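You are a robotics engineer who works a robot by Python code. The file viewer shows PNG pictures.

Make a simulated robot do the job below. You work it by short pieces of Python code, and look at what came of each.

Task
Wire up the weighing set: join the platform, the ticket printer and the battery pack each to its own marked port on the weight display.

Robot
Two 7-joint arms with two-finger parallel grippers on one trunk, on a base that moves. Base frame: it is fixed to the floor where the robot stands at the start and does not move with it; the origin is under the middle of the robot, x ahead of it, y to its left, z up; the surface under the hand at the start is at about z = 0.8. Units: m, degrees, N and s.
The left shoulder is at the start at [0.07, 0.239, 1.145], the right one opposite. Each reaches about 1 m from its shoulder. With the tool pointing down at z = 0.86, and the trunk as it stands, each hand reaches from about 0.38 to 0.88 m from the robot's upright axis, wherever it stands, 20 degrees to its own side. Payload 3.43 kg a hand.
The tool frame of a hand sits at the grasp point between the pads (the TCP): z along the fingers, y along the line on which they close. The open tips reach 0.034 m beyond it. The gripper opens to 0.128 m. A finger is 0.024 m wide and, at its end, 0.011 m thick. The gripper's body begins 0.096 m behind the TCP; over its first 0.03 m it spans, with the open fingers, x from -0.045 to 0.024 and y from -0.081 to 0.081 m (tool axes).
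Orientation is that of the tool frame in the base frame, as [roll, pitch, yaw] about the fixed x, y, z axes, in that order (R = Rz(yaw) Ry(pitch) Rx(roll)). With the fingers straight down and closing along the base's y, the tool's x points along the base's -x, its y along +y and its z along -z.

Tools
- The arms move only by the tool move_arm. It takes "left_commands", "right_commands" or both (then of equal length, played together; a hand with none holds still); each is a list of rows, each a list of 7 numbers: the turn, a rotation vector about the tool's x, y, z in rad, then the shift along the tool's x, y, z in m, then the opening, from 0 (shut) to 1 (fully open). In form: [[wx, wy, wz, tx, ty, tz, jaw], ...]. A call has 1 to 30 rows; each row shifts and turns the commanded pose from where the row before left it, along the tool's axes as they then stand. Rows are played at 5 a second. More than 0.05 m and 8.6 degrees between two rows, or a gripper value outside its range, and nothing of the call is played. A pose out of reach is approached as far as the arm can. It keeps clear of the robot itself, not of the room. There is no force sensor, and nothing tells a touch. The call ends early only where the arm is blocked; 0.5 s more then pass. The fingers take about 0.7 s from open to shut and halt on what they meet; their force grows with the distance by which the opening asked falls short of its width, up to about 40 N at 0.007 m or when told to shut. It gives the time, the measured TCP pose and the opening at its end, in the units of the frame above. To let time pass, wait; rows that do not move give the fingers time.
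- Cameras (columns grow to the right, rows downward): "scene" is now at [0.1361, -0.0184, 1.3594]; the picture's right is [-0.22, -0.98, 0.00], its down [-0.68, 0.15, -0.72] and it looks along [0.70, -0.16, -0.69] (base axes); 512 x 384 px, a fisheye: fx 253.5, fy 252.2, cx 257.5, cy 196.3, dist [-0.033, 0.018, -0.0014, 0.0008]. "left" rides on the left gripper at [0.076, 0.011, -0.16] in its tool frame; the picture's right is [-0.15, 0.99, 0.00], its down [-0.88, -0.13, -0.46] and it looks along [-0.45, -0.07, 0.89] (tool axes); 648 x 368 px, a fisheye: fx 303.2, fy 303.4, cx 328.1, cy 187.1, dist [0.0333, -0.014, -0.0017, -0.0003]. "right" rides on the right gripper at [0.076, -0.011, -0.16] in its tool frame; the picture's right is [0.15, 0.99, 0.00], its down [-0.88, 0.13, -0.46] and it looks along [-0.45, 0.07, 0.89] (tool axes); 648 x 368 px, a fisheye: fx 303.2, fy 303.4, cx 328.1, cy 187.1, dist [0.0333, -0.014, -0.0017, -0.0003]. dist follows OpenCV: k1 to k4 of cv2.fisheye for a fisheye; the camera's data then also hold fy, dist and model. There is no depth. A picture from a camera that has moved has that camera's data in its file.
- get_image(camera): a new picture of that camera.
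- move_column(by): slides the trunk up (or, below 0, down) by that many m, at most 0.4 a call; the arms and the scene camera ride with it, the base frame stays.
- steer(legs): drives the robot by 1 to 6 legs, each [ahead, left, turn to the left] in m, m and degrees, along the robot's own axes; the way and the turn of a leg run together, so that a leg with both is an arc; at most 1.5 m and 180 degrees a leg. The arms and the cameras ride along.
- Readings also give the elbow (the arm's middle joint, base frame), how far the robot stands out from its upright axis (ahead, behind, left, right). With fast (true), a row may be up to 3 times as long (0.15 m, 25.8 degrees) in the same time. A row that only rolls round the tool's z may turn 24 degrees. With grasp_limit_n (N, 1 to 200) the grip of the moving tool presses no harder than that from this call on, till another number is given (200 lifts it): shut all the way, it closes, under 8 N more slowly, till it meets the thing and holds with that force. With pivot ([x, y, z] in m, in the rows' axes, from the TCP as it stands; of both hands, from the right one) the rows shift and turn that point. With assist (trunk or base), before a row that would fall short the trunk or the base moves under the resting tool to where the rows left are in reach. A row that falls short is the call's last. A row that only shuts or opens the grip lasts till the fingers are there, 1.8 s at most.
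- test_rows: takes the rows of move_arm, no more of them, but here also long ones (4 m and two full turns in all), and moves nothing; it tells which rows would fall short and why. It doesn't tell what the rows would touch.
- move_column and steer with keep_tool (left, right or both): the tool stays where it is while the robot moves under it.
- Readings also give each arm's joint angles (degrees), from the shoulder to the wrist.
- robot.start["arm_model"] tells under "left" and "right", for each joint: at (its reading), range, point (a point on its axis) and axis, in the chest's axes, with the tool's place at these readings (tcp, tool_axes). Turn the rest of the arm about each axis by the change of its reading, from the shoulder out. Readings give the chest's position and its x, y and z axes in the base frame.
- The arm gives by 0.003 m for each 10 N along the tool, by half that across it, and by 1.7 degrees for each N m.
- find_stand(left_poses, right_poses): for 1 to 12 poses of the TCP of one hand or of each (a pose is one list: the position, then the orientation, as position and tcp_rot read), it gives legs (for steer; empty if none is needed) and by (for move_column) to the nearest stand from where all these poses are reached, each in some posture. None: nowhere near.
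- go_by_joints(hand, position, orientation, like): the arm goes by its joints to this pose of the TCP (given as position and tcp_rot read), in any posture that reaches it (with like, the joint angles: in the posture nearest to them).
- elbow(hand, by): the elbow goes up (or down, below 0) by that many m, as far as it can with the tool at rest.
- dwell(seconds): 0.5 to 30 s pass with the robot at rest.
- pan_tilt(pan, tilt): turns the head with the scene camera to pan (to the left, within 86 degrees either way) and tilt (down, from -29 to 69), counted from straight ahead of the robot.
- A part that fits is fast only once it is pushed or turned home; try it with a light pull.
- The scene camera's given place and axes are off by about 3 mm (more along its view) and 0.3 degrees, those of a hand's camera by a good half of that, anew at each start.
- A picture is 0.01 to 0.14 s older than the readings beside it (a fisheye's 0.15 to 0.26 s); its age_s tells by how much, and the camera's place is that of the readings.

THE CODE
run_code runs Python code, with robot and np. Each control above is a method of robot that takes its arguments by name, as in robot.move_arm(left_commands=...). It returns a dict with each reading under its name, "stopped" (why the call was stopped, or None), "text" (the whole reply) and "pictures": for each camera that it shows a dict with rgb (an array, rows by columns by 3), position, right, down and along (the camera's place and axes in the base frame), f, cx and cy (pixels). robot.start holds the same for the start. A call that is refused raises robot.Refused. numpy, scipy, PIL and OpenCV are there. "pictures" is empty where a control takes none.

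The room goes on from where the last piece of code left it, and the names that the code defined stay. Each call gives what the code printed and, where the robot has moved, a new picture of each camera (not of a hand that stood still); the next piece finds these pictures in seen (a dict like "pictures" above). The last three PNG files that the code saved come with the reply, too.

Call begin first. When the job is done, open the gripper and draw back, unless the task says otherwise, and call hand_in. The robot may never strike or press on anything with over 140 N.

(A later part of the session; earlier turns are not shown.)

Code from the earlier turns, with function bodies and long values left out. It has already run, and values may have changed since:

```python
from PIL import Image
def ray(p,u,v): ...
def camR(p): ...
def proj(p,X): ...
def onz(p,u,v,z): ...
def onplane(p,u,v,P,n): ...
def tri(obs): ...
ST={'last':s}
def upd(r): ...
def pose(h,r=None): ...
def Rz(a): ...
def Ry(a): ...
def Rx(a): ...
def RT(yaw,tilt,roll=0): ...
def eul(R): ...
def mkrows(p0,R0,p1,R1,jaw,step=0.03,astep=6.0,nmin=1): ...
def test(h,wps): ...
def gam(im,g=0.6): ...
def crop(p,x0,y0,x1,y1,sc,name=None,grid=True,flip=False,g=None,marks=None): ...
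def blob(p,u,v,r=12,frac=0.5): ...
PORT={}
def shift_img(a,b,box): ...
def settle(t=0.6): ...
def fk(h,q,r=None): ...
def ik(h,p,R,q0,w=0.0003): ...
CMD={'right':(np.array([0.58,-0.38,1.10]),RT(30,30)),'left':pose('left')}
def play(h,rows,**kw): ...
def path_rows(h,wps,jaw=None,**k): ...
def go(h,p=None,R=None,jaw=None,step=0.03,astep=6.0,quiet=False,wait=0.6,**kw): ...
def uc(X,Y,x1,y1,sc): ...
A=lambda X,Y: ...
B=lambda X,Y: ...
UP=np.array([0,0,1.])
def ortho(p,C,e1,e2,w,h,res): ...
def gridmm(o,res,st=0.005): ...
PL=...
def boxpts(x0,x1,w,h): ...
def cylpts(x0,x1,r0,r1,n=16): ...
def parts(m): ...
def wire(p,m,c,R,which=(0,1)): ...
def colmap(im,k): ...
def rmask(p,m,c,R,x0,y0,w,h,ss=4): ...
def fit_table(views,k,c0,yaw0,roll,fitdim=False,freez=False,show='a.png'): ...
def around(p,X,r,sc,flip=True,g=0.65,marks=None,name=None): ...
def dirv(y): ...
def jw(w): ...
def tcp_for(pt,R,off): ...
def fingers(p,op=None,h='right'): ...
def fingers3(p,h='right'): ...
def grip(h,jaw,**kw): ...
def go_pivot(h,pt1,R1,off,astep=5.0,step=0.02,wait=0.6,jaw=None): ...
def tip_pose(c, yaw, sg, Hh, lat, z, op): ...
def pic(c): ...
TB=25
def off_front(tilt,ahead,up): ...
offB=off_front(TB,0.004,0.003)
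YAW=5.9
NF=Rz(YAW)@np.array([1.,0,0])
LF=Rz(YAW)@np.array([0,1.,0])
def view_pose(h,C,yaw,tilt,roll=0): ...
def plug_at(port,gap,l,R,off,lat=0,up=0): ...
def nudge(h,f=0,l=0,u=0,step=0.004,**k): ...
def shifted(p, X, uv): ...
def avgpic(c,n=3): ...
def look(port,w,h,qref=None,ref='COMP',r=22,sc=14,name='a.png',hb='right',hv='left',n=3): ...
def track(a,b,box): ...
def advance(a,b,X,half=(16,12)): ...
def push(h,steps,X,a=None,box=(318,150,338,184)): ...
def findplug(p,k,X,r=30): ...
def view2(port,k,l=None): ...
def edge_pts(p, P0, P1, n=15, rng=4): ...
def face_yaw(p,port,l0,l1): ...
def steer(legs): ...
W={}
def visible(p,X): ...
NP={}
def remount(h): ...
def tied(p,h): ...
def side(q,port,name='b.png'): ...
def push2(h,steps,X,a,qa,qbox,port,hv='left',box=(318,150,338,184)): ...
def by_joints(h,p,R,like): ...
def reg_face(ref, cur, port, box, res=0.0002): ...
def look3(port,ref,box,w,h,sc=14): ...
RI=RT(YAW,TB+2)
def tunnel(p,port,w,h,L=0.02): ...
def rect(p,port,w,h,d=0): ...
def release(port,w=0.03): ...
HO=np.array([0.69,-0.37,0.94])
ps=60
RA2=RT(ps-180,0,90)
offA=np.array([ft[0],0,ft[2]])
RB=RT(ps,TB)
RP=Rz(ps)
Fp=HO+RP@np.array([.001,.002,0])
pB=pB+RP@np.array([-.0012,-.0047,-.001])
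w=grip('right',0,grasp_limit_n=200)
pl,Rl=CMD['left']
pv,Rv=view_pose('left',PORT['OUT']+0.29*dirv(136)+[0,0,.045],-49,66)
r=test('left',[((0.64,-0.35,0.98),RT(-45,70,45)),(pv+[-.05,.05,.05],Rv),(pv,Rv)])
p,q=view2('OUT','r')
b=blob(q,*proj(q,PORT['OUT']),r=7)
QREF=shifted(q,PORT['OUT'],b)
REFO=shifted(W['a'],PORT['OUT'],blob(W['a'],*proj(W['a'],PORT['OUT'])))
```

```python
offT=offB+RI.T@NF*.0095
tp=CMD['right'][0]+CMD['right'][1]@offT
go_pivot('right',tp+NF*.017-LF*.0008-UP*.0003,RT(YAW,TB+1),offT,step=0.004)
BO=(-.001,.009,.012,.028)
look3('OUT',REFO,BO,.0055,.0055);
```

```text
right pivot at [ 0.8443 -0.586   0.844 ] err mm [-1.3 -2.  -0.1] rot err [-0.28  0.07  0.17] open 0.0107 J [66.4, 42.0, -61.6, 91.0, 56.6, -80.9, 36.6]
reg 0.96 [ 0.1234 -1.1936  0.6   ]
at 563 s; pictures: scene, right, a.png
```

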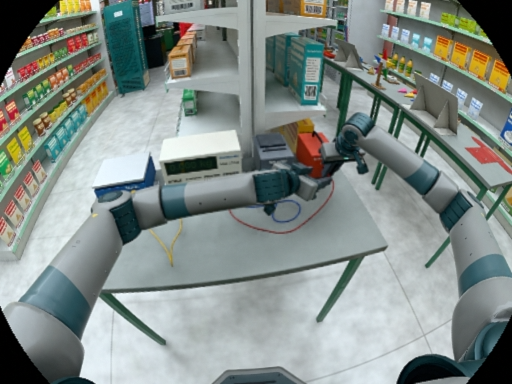

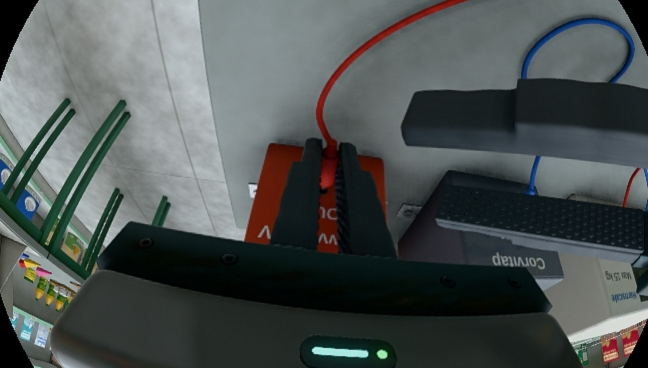

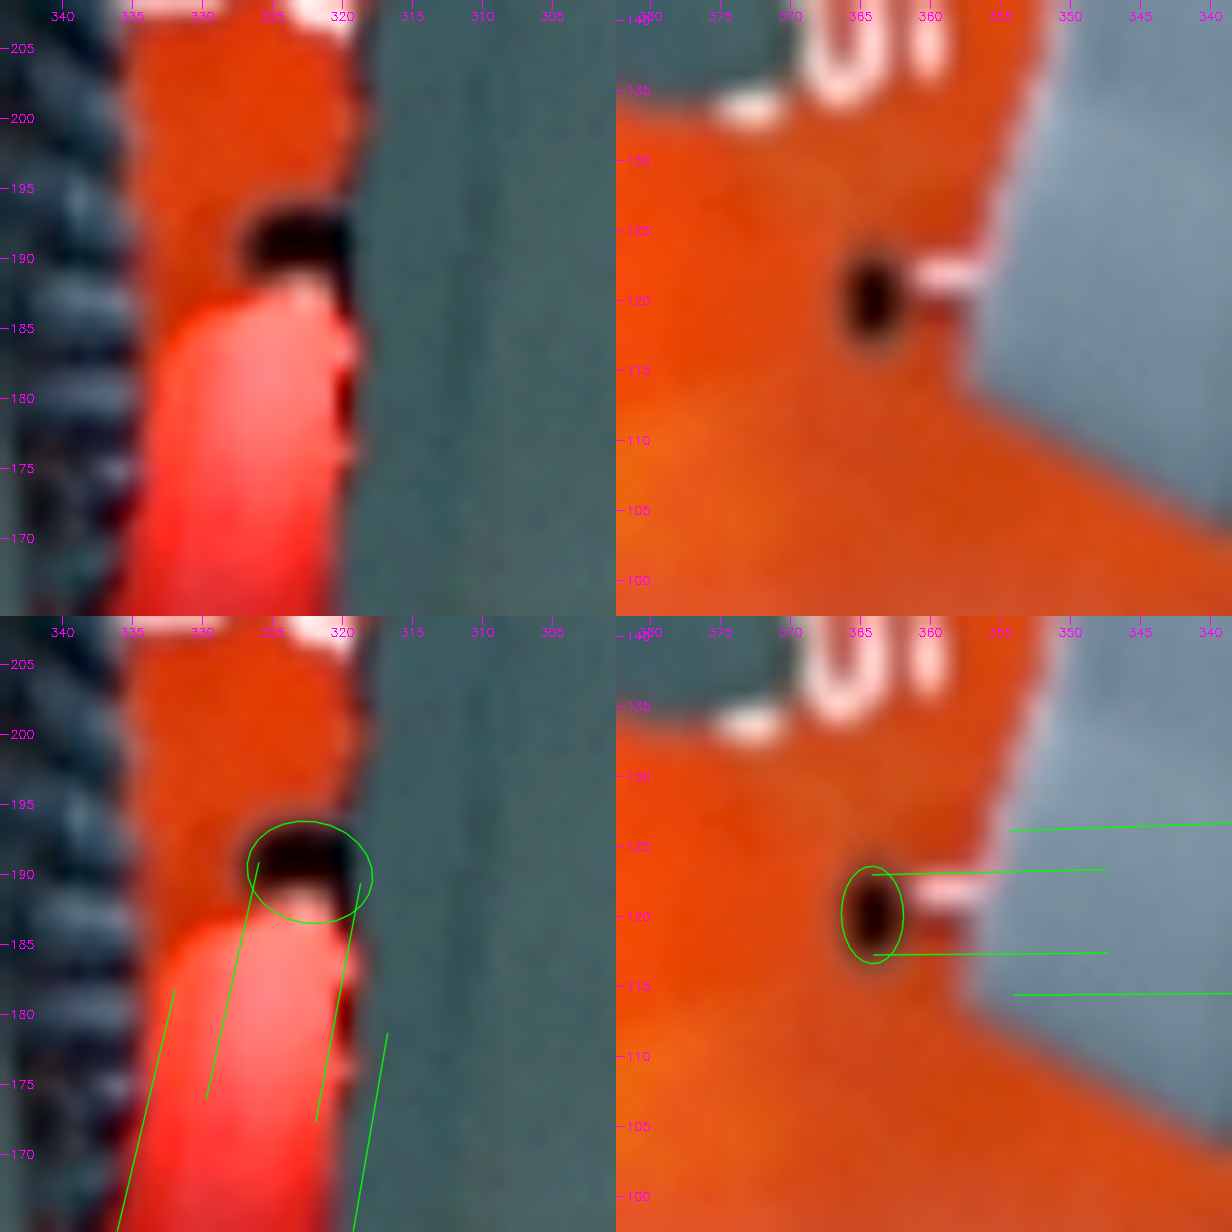

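```python
XP=PORT['OUT']-LF*0.042+UP*0.04
a0=avgpic('right'); q0=avgpic('left'); QB=(333,112,353,138)
push2('right',[(2.5,-.3,0),2,2,2],XP,a0,q0,QB,'OUT',box=(322,148,336,190))
look3('OUT',REFO,BO,.0055,.0055,sc=10);
```

```text
cmd 2.5 own fwd,lat [ 2.05 -0.03] side fwd,up [ 2.96 -0.96] lag [-1.  -2.1 -0.1] rot [-0.3 -0.   0.3] slip [ 0.06 -0.32]
cmd 4.5 own fwd,lat [4.02 0.32] side fwd,up [ 5.2  -0.69] lag [-1.7  0.8  0.4] rot [-0.3  0.4  0.2] slip [ 0.02 -0.38]
cmd 6.5 own fwd,lat [5.76 0.34] side fwd,up [ 7.04 -0.85] lag [-1.  -1.1  0.9] rot [-0.2  0.3  0.2] slip [ 0.1  -0.47]
cmd 8.5 own fwd,lat [7.14 0.35] side fwd,up [ 8.84 -1.08] lag [-0.9 -0.8  1.2] rot [-0.2  0.4  0.1] slip [ 0.11 -0.51]
reg 0.96 [ 0.0617 -0.5968  0.8   ]
at 569 s; pictures: scene, right, a.png
```

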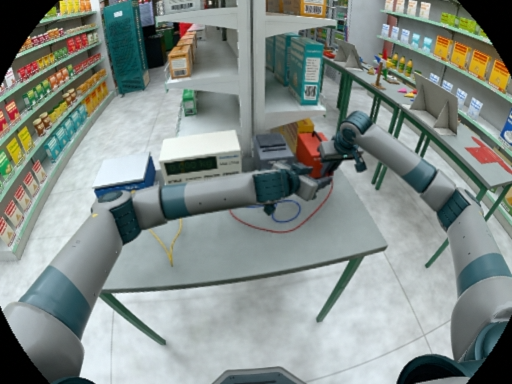

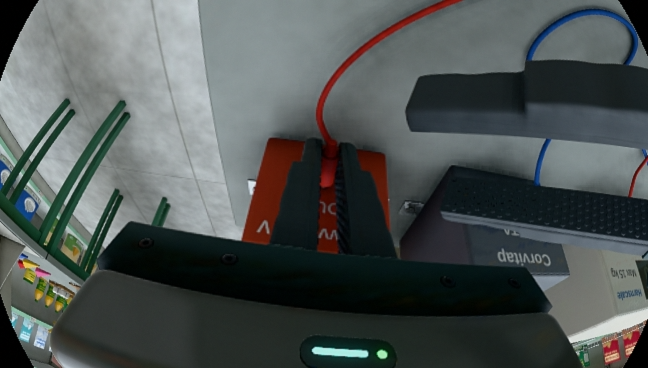

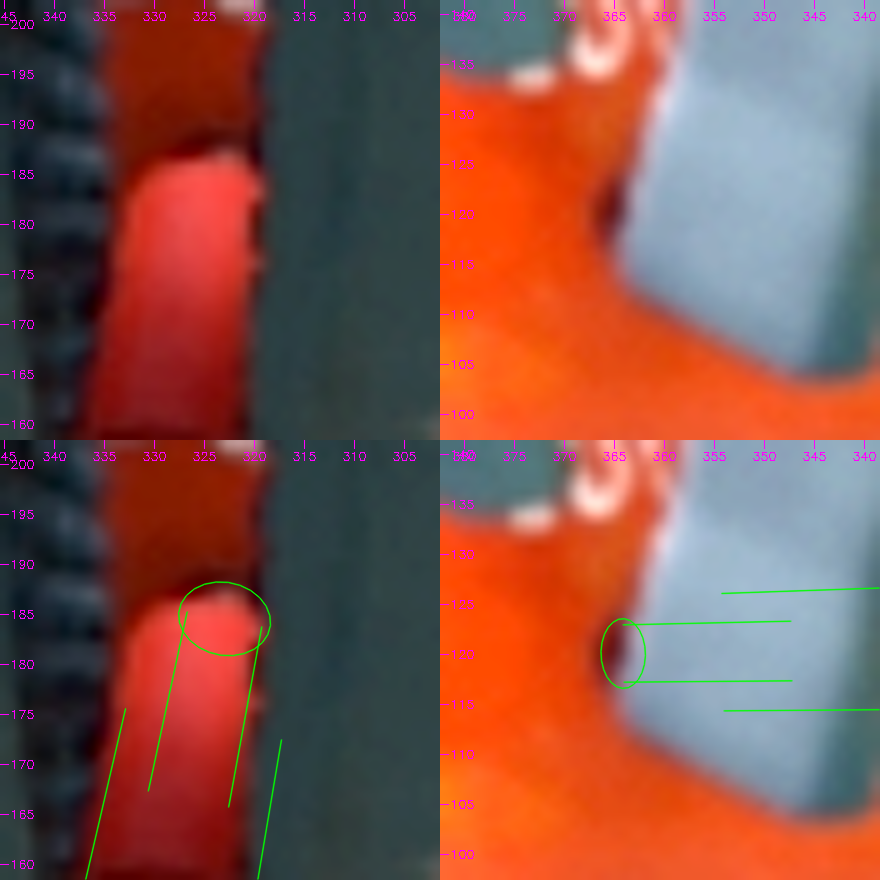

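```python
a0=avgpic('right'); q0=avgpic('left'); QB=(339,112,360,138)
push2('right',[(1.5,0,.4),1.5,1.5,1.5,1.5,1.2,1.0],XP,a0,q0,QB,'OUT',box=(322,148,336,190))
look3('OUT',REFO,BO,.0055,.0055,sc=10);
```

```text
cmd 1.5 own fwd,lat [0.78 0.01] side fwd,up [ 0.47 -0.02] lag [-2.  -0.9  0.8] rot [-0.2  0.5  0.2] slip [-0.06 -0.02]
cmd 3.0 own fwd,lat [ 1.97 -0.01] side fwd,up [1.72 0.06] lag [-4.  -1.2  1.7] rot [-0.3  0.6  0.2] slip [ 0.01 -0.32]
cmd 4.5 own fwd,lat [2.61 0.05] side fwd,up [ 2.79 -0.14] lag [-3.8 -0.8  0.7] rot [-0.4  0.8  0.2] slip [-0.11 -0.26]
cmd 6.0 own fwd,lat [3.03 0.02] side fwd,up [2.82 0.  ] lag [-5.  -0.8  0.7] rot [-0.5  0.8  0.1] slip [-0.1  -0.34]
cmd 7.5 own fwd,lat [ 6.19 -0.03] side fwd,up [5.89 0.23] lag [-3.9 -0.4  0.6] rot [-0.3  0.6  0.2] slip [ 0.02 -0.48]
cmd 8.7 own fwd,lat [ 6.61 -0.02] side fwd,up [6.06 0.21] lag [-4.9 -0.5 -1.1] rot [-0.3  0.6  0.2] slip [-0.1  -0.46]
cmd 9.7 own fwd,lat [ 7.32 -0.11] side fwd,up [6.61 0.26] lag [-5.6 -0.5 -1. ] rot [-0.4  0.9  0.2] slip [-0.08 -0.31]
reg 0.92 [ 0.2261 -2.1883  1.6   ]
at 577 s; pictures: scene, right, a.png
```

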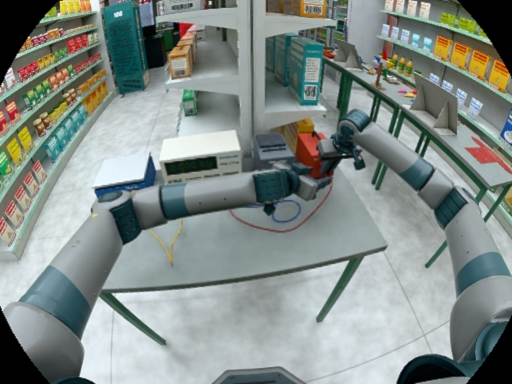

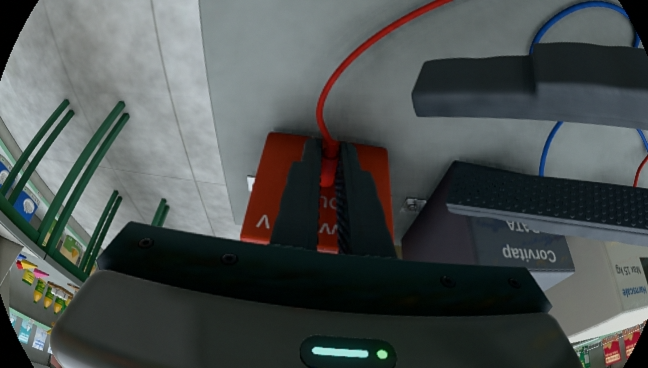

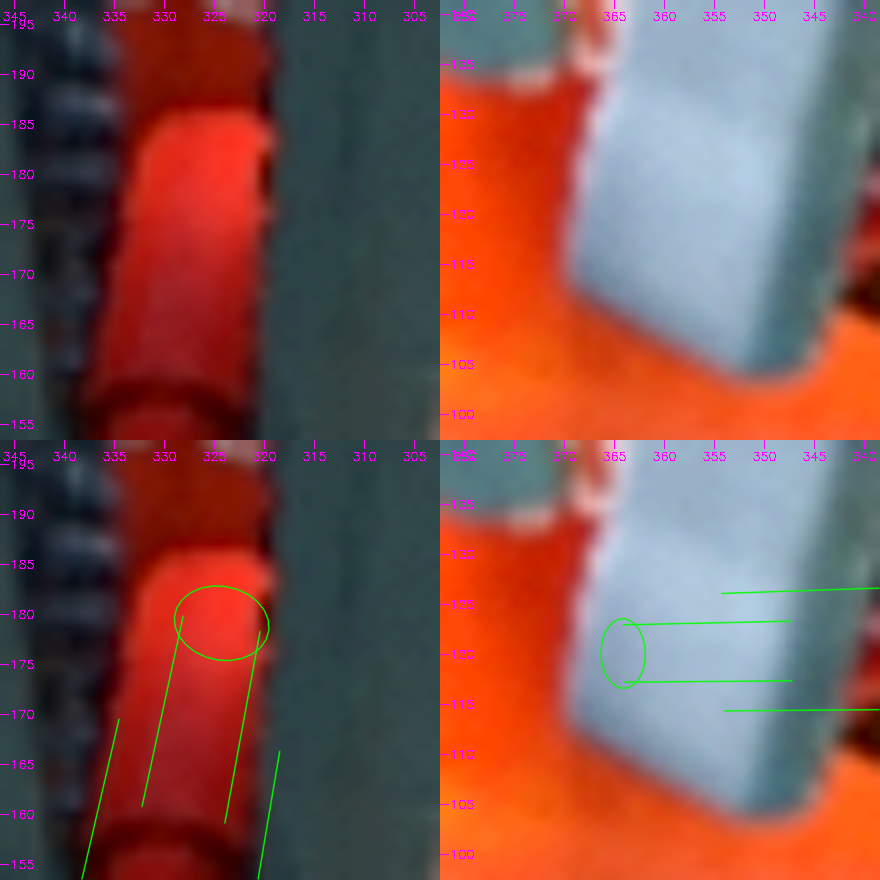

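```python
push2('right',[1,0.8,-6,-2,6.5,-4],XP,a0,q0,QB,'OUT',box=(322,148,336,190))
```

```text
cmd 1 own fwd,lat [ 7.44 -0.09] side fwd,up [6.79 0.1 ] lag [-6.5 -0.6 -0.9] rot [-0.5  1.   0.1] slip [-0.1  -0.52]
cmd 1.8 own fwd,lat [ 7.52 -0.1 ] side fwd,up [7.11 0.05] lag [-7.3 -0.6 -0.9] rot [-0.3  1.1  0.2] slip [-0.01 -0.53]
cmd -4.2 own fwd,lat [ 6.8  -0.06] side fwd,up [5.51 0.79] lag [-1.5 -0.5 -1.3] rot [-0.3  0.4  0.2] slip [-0.02 -0.51]
cmd -6.2 own fwd,lat [ 6.54 -0.02] side fwd,up [5.7  0.48] lag [ 0.4 -0.5 -1.4] rot [-0.4  0.3  0. ] slip [-0.04 -0.47]
cmd 0.2999999999999998 own fwd,lat [ 7.34 -0.12] side fwd,up [7.22 0.15] lag [-5.9 -0.5 -1. ] rot [-0.4  0.8  0.2] slip [-0.05 -0.5 ]
cmd -3.7 own fwd,lat [ 6.94 -0.08] side fwd,up [5.71 0.37] lag [-2.  -0.5 -1.2] rot [-0.3  0.5  0.2] slip [-0.13 -0.51]
at 586 s; pictures: scene
```

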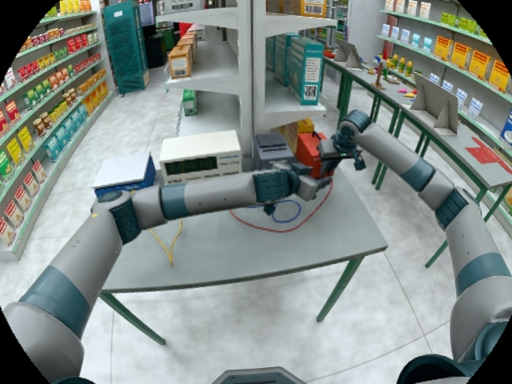

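```python
nudge('right',-0.7,0,-0.5)
release('OUT')
```

```text
right at [ 0.819  -0.5875  0.8656] err mm [-1.4 -0.7 -0.8] rot err [-0.21  0.28  0.21] open 0.0107 J [67.1, 40.3, -61.4, 87.6, 56.6, -80.7, 34.9]
right opening 0.0296
right at [ 0.793  -0.5896  0.9216] err mm [-1.2 -0.1  1.3] rot err [-0.25 -0.23  0.07] open 0.0296 J [70.5, 43.3, -60.5, 94.9, 59.7, -86.2, 38.3]
at 590 s; pictures: scene, right, a.png
```

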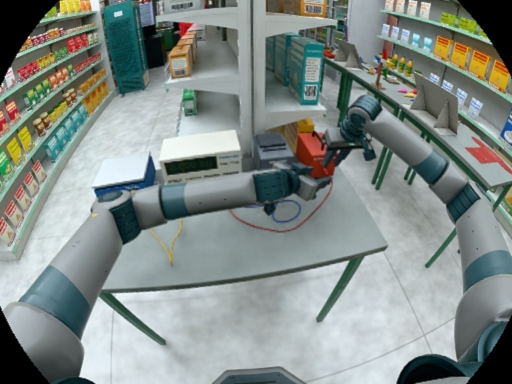

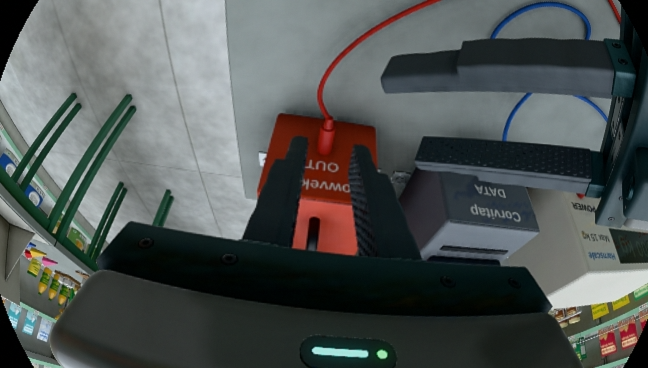

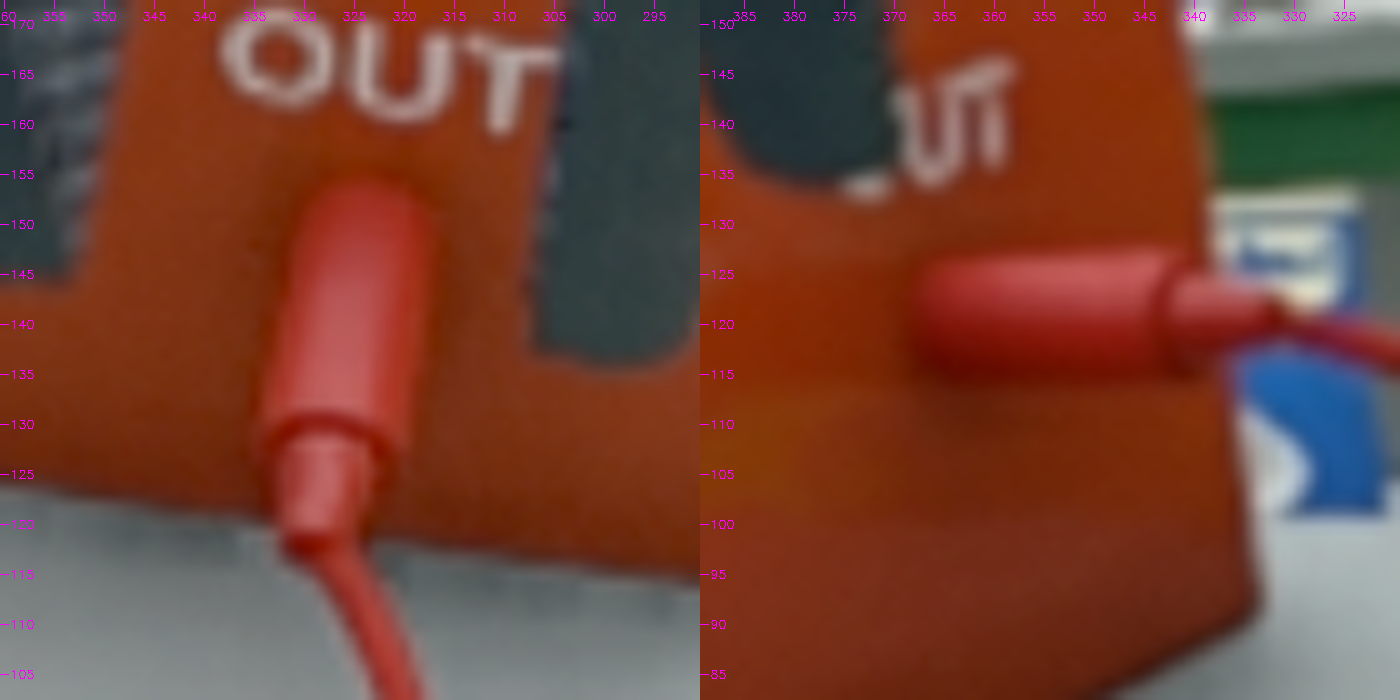

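```python
go('right',(0.70,-0.62,1.02),RT(15,25),wait=0,quiet=True)
go('left',(0.68,-0.44,0.98),RT(-55,45),wait=0,quiet=True)
go('left',(0.62,-0.2,1.04),RT(-50,25),wait=0,jaw=1.0,quiet=True)
go('left',(0.66,0.0,0.96),RT(-20,25))
L1=avgpic('left')
go('left',(0.56,0.0,1.12),RT(-30,20))
go('right',(0.72,-0.50,0.94),RT(YAW,25),jaw=1.0)
R1_=avgpic('right')
go('right',(0.70,-0.245,0.94),RT(YAW,25))
R2_=avgpic('right')
go('right',(0.58,-0.55,1.12),RT(10,20))
settle(3)
o=[]
for k,pp,m in [('SIGNAL',L1,'y'),('SCALE',L1,'y'),('PRINTER',R2_,'b'),('POWER',R2_,'r'),('DATA',R1_,'b'),('OUT',R1_,'r')]:
    o.append(around(pp,PORT[k]-NF*.008,32,7,g=.7))
Image.fromarray(np.vstack([np.hstack(o[:3]),np.hstack(o[3:])])).save('a.png')
sc=avgpic('scene'); crop(sc,70,110,390,300,4,'b.png',grid=False);
```

```text
left at [0.6591 0.0004 0.9566] err mm [-0.9  0.4 -3.4] rot err [-0.32 -0.1   0.17] open 0.1277 J [101.3, 60.5, -99.7, 118.0, 79.0, -67.6, 40.4]
left at [0.5583 0.0003 1.1184] err mm [-1.7  0.3 -1.6] rot err [-0.41  0.23  0.13] open 0.1277 J [118.0, 63.9, -89.6, 122.8, 104.4, -86.8, 30.9]
right at [ 0.7189 -0.4987  0.9411] err mm [-1.1  1.3  1.1] rot err [-0.07 -0.21 -0.04] open 0.1277 J [71.6, 39.4, -61.8, 109.8, 59.8, -96.1, 54.9]
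right at [ 0.6975 -0.2457  0.9396] err mm [-2.5 -0.7 -0.4] rot err [-0.07 -0.21 -0.04] open 0.1277 J [77.2, 9.6, -72.1, 98.5, 54.0, -101.2, 73.4]
right at [ 0.5771 -0.5498  1.1193] err mm [-2.9  0.2 -0.7] rot err [-0.33 -0.26  0.06] open 0.1277 J [99.8, 52.6, -66.9, 124.2, 94.1, -102.8, 61.7]
at 614 s; pictures: scene, right, left, a.png, b.png
```

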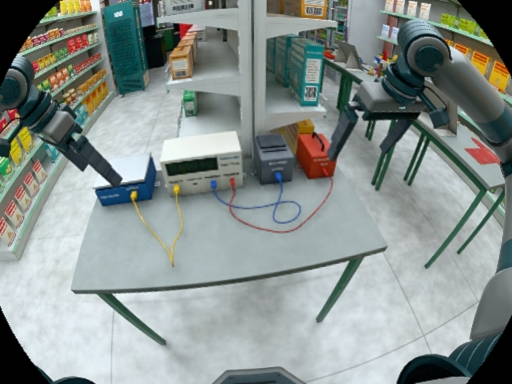

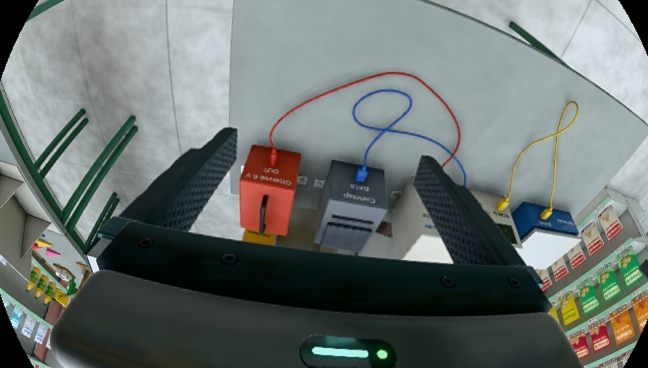

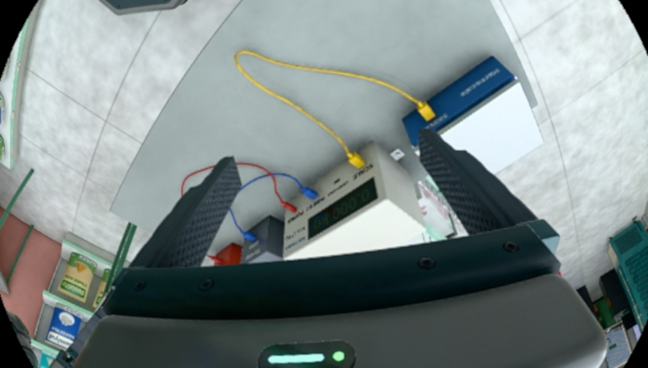

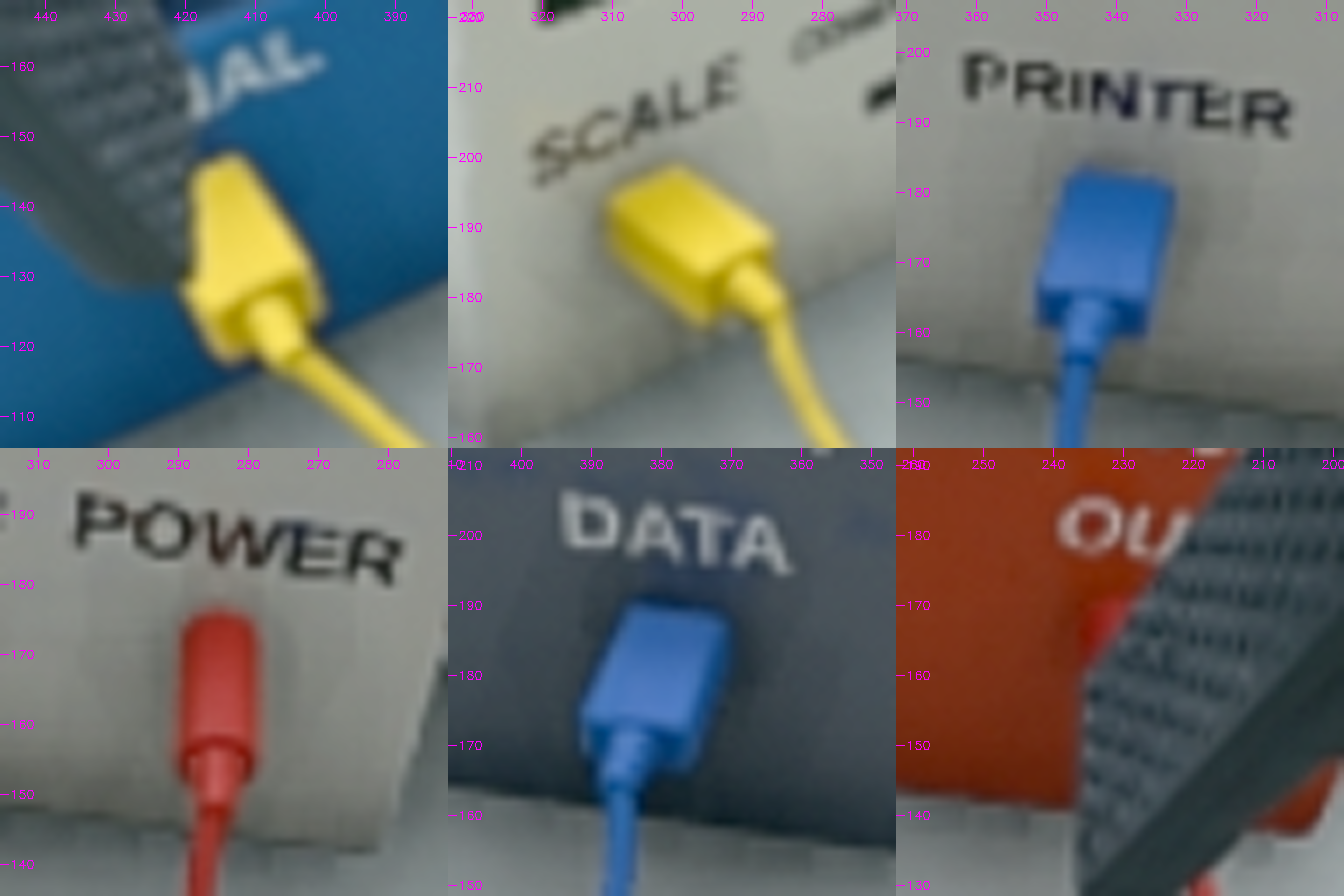

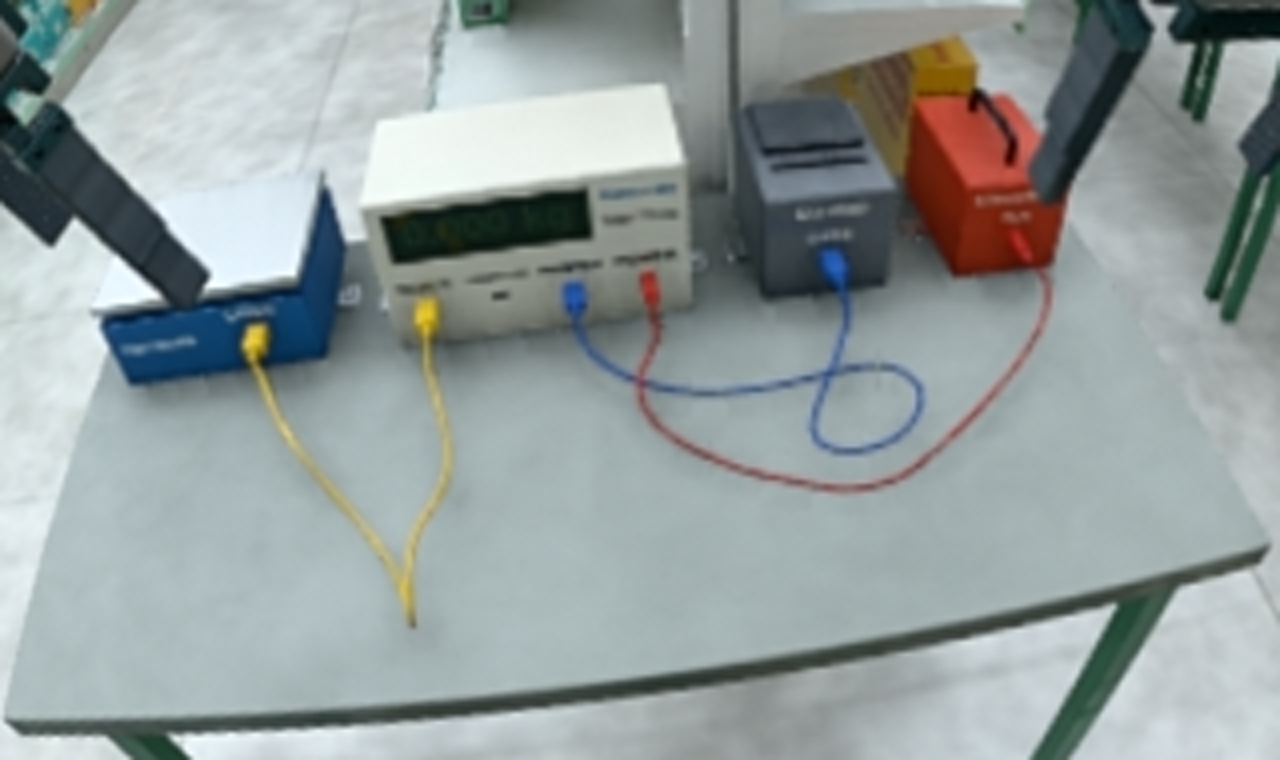

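Request:
hand_in()

```text
Handed in.
```

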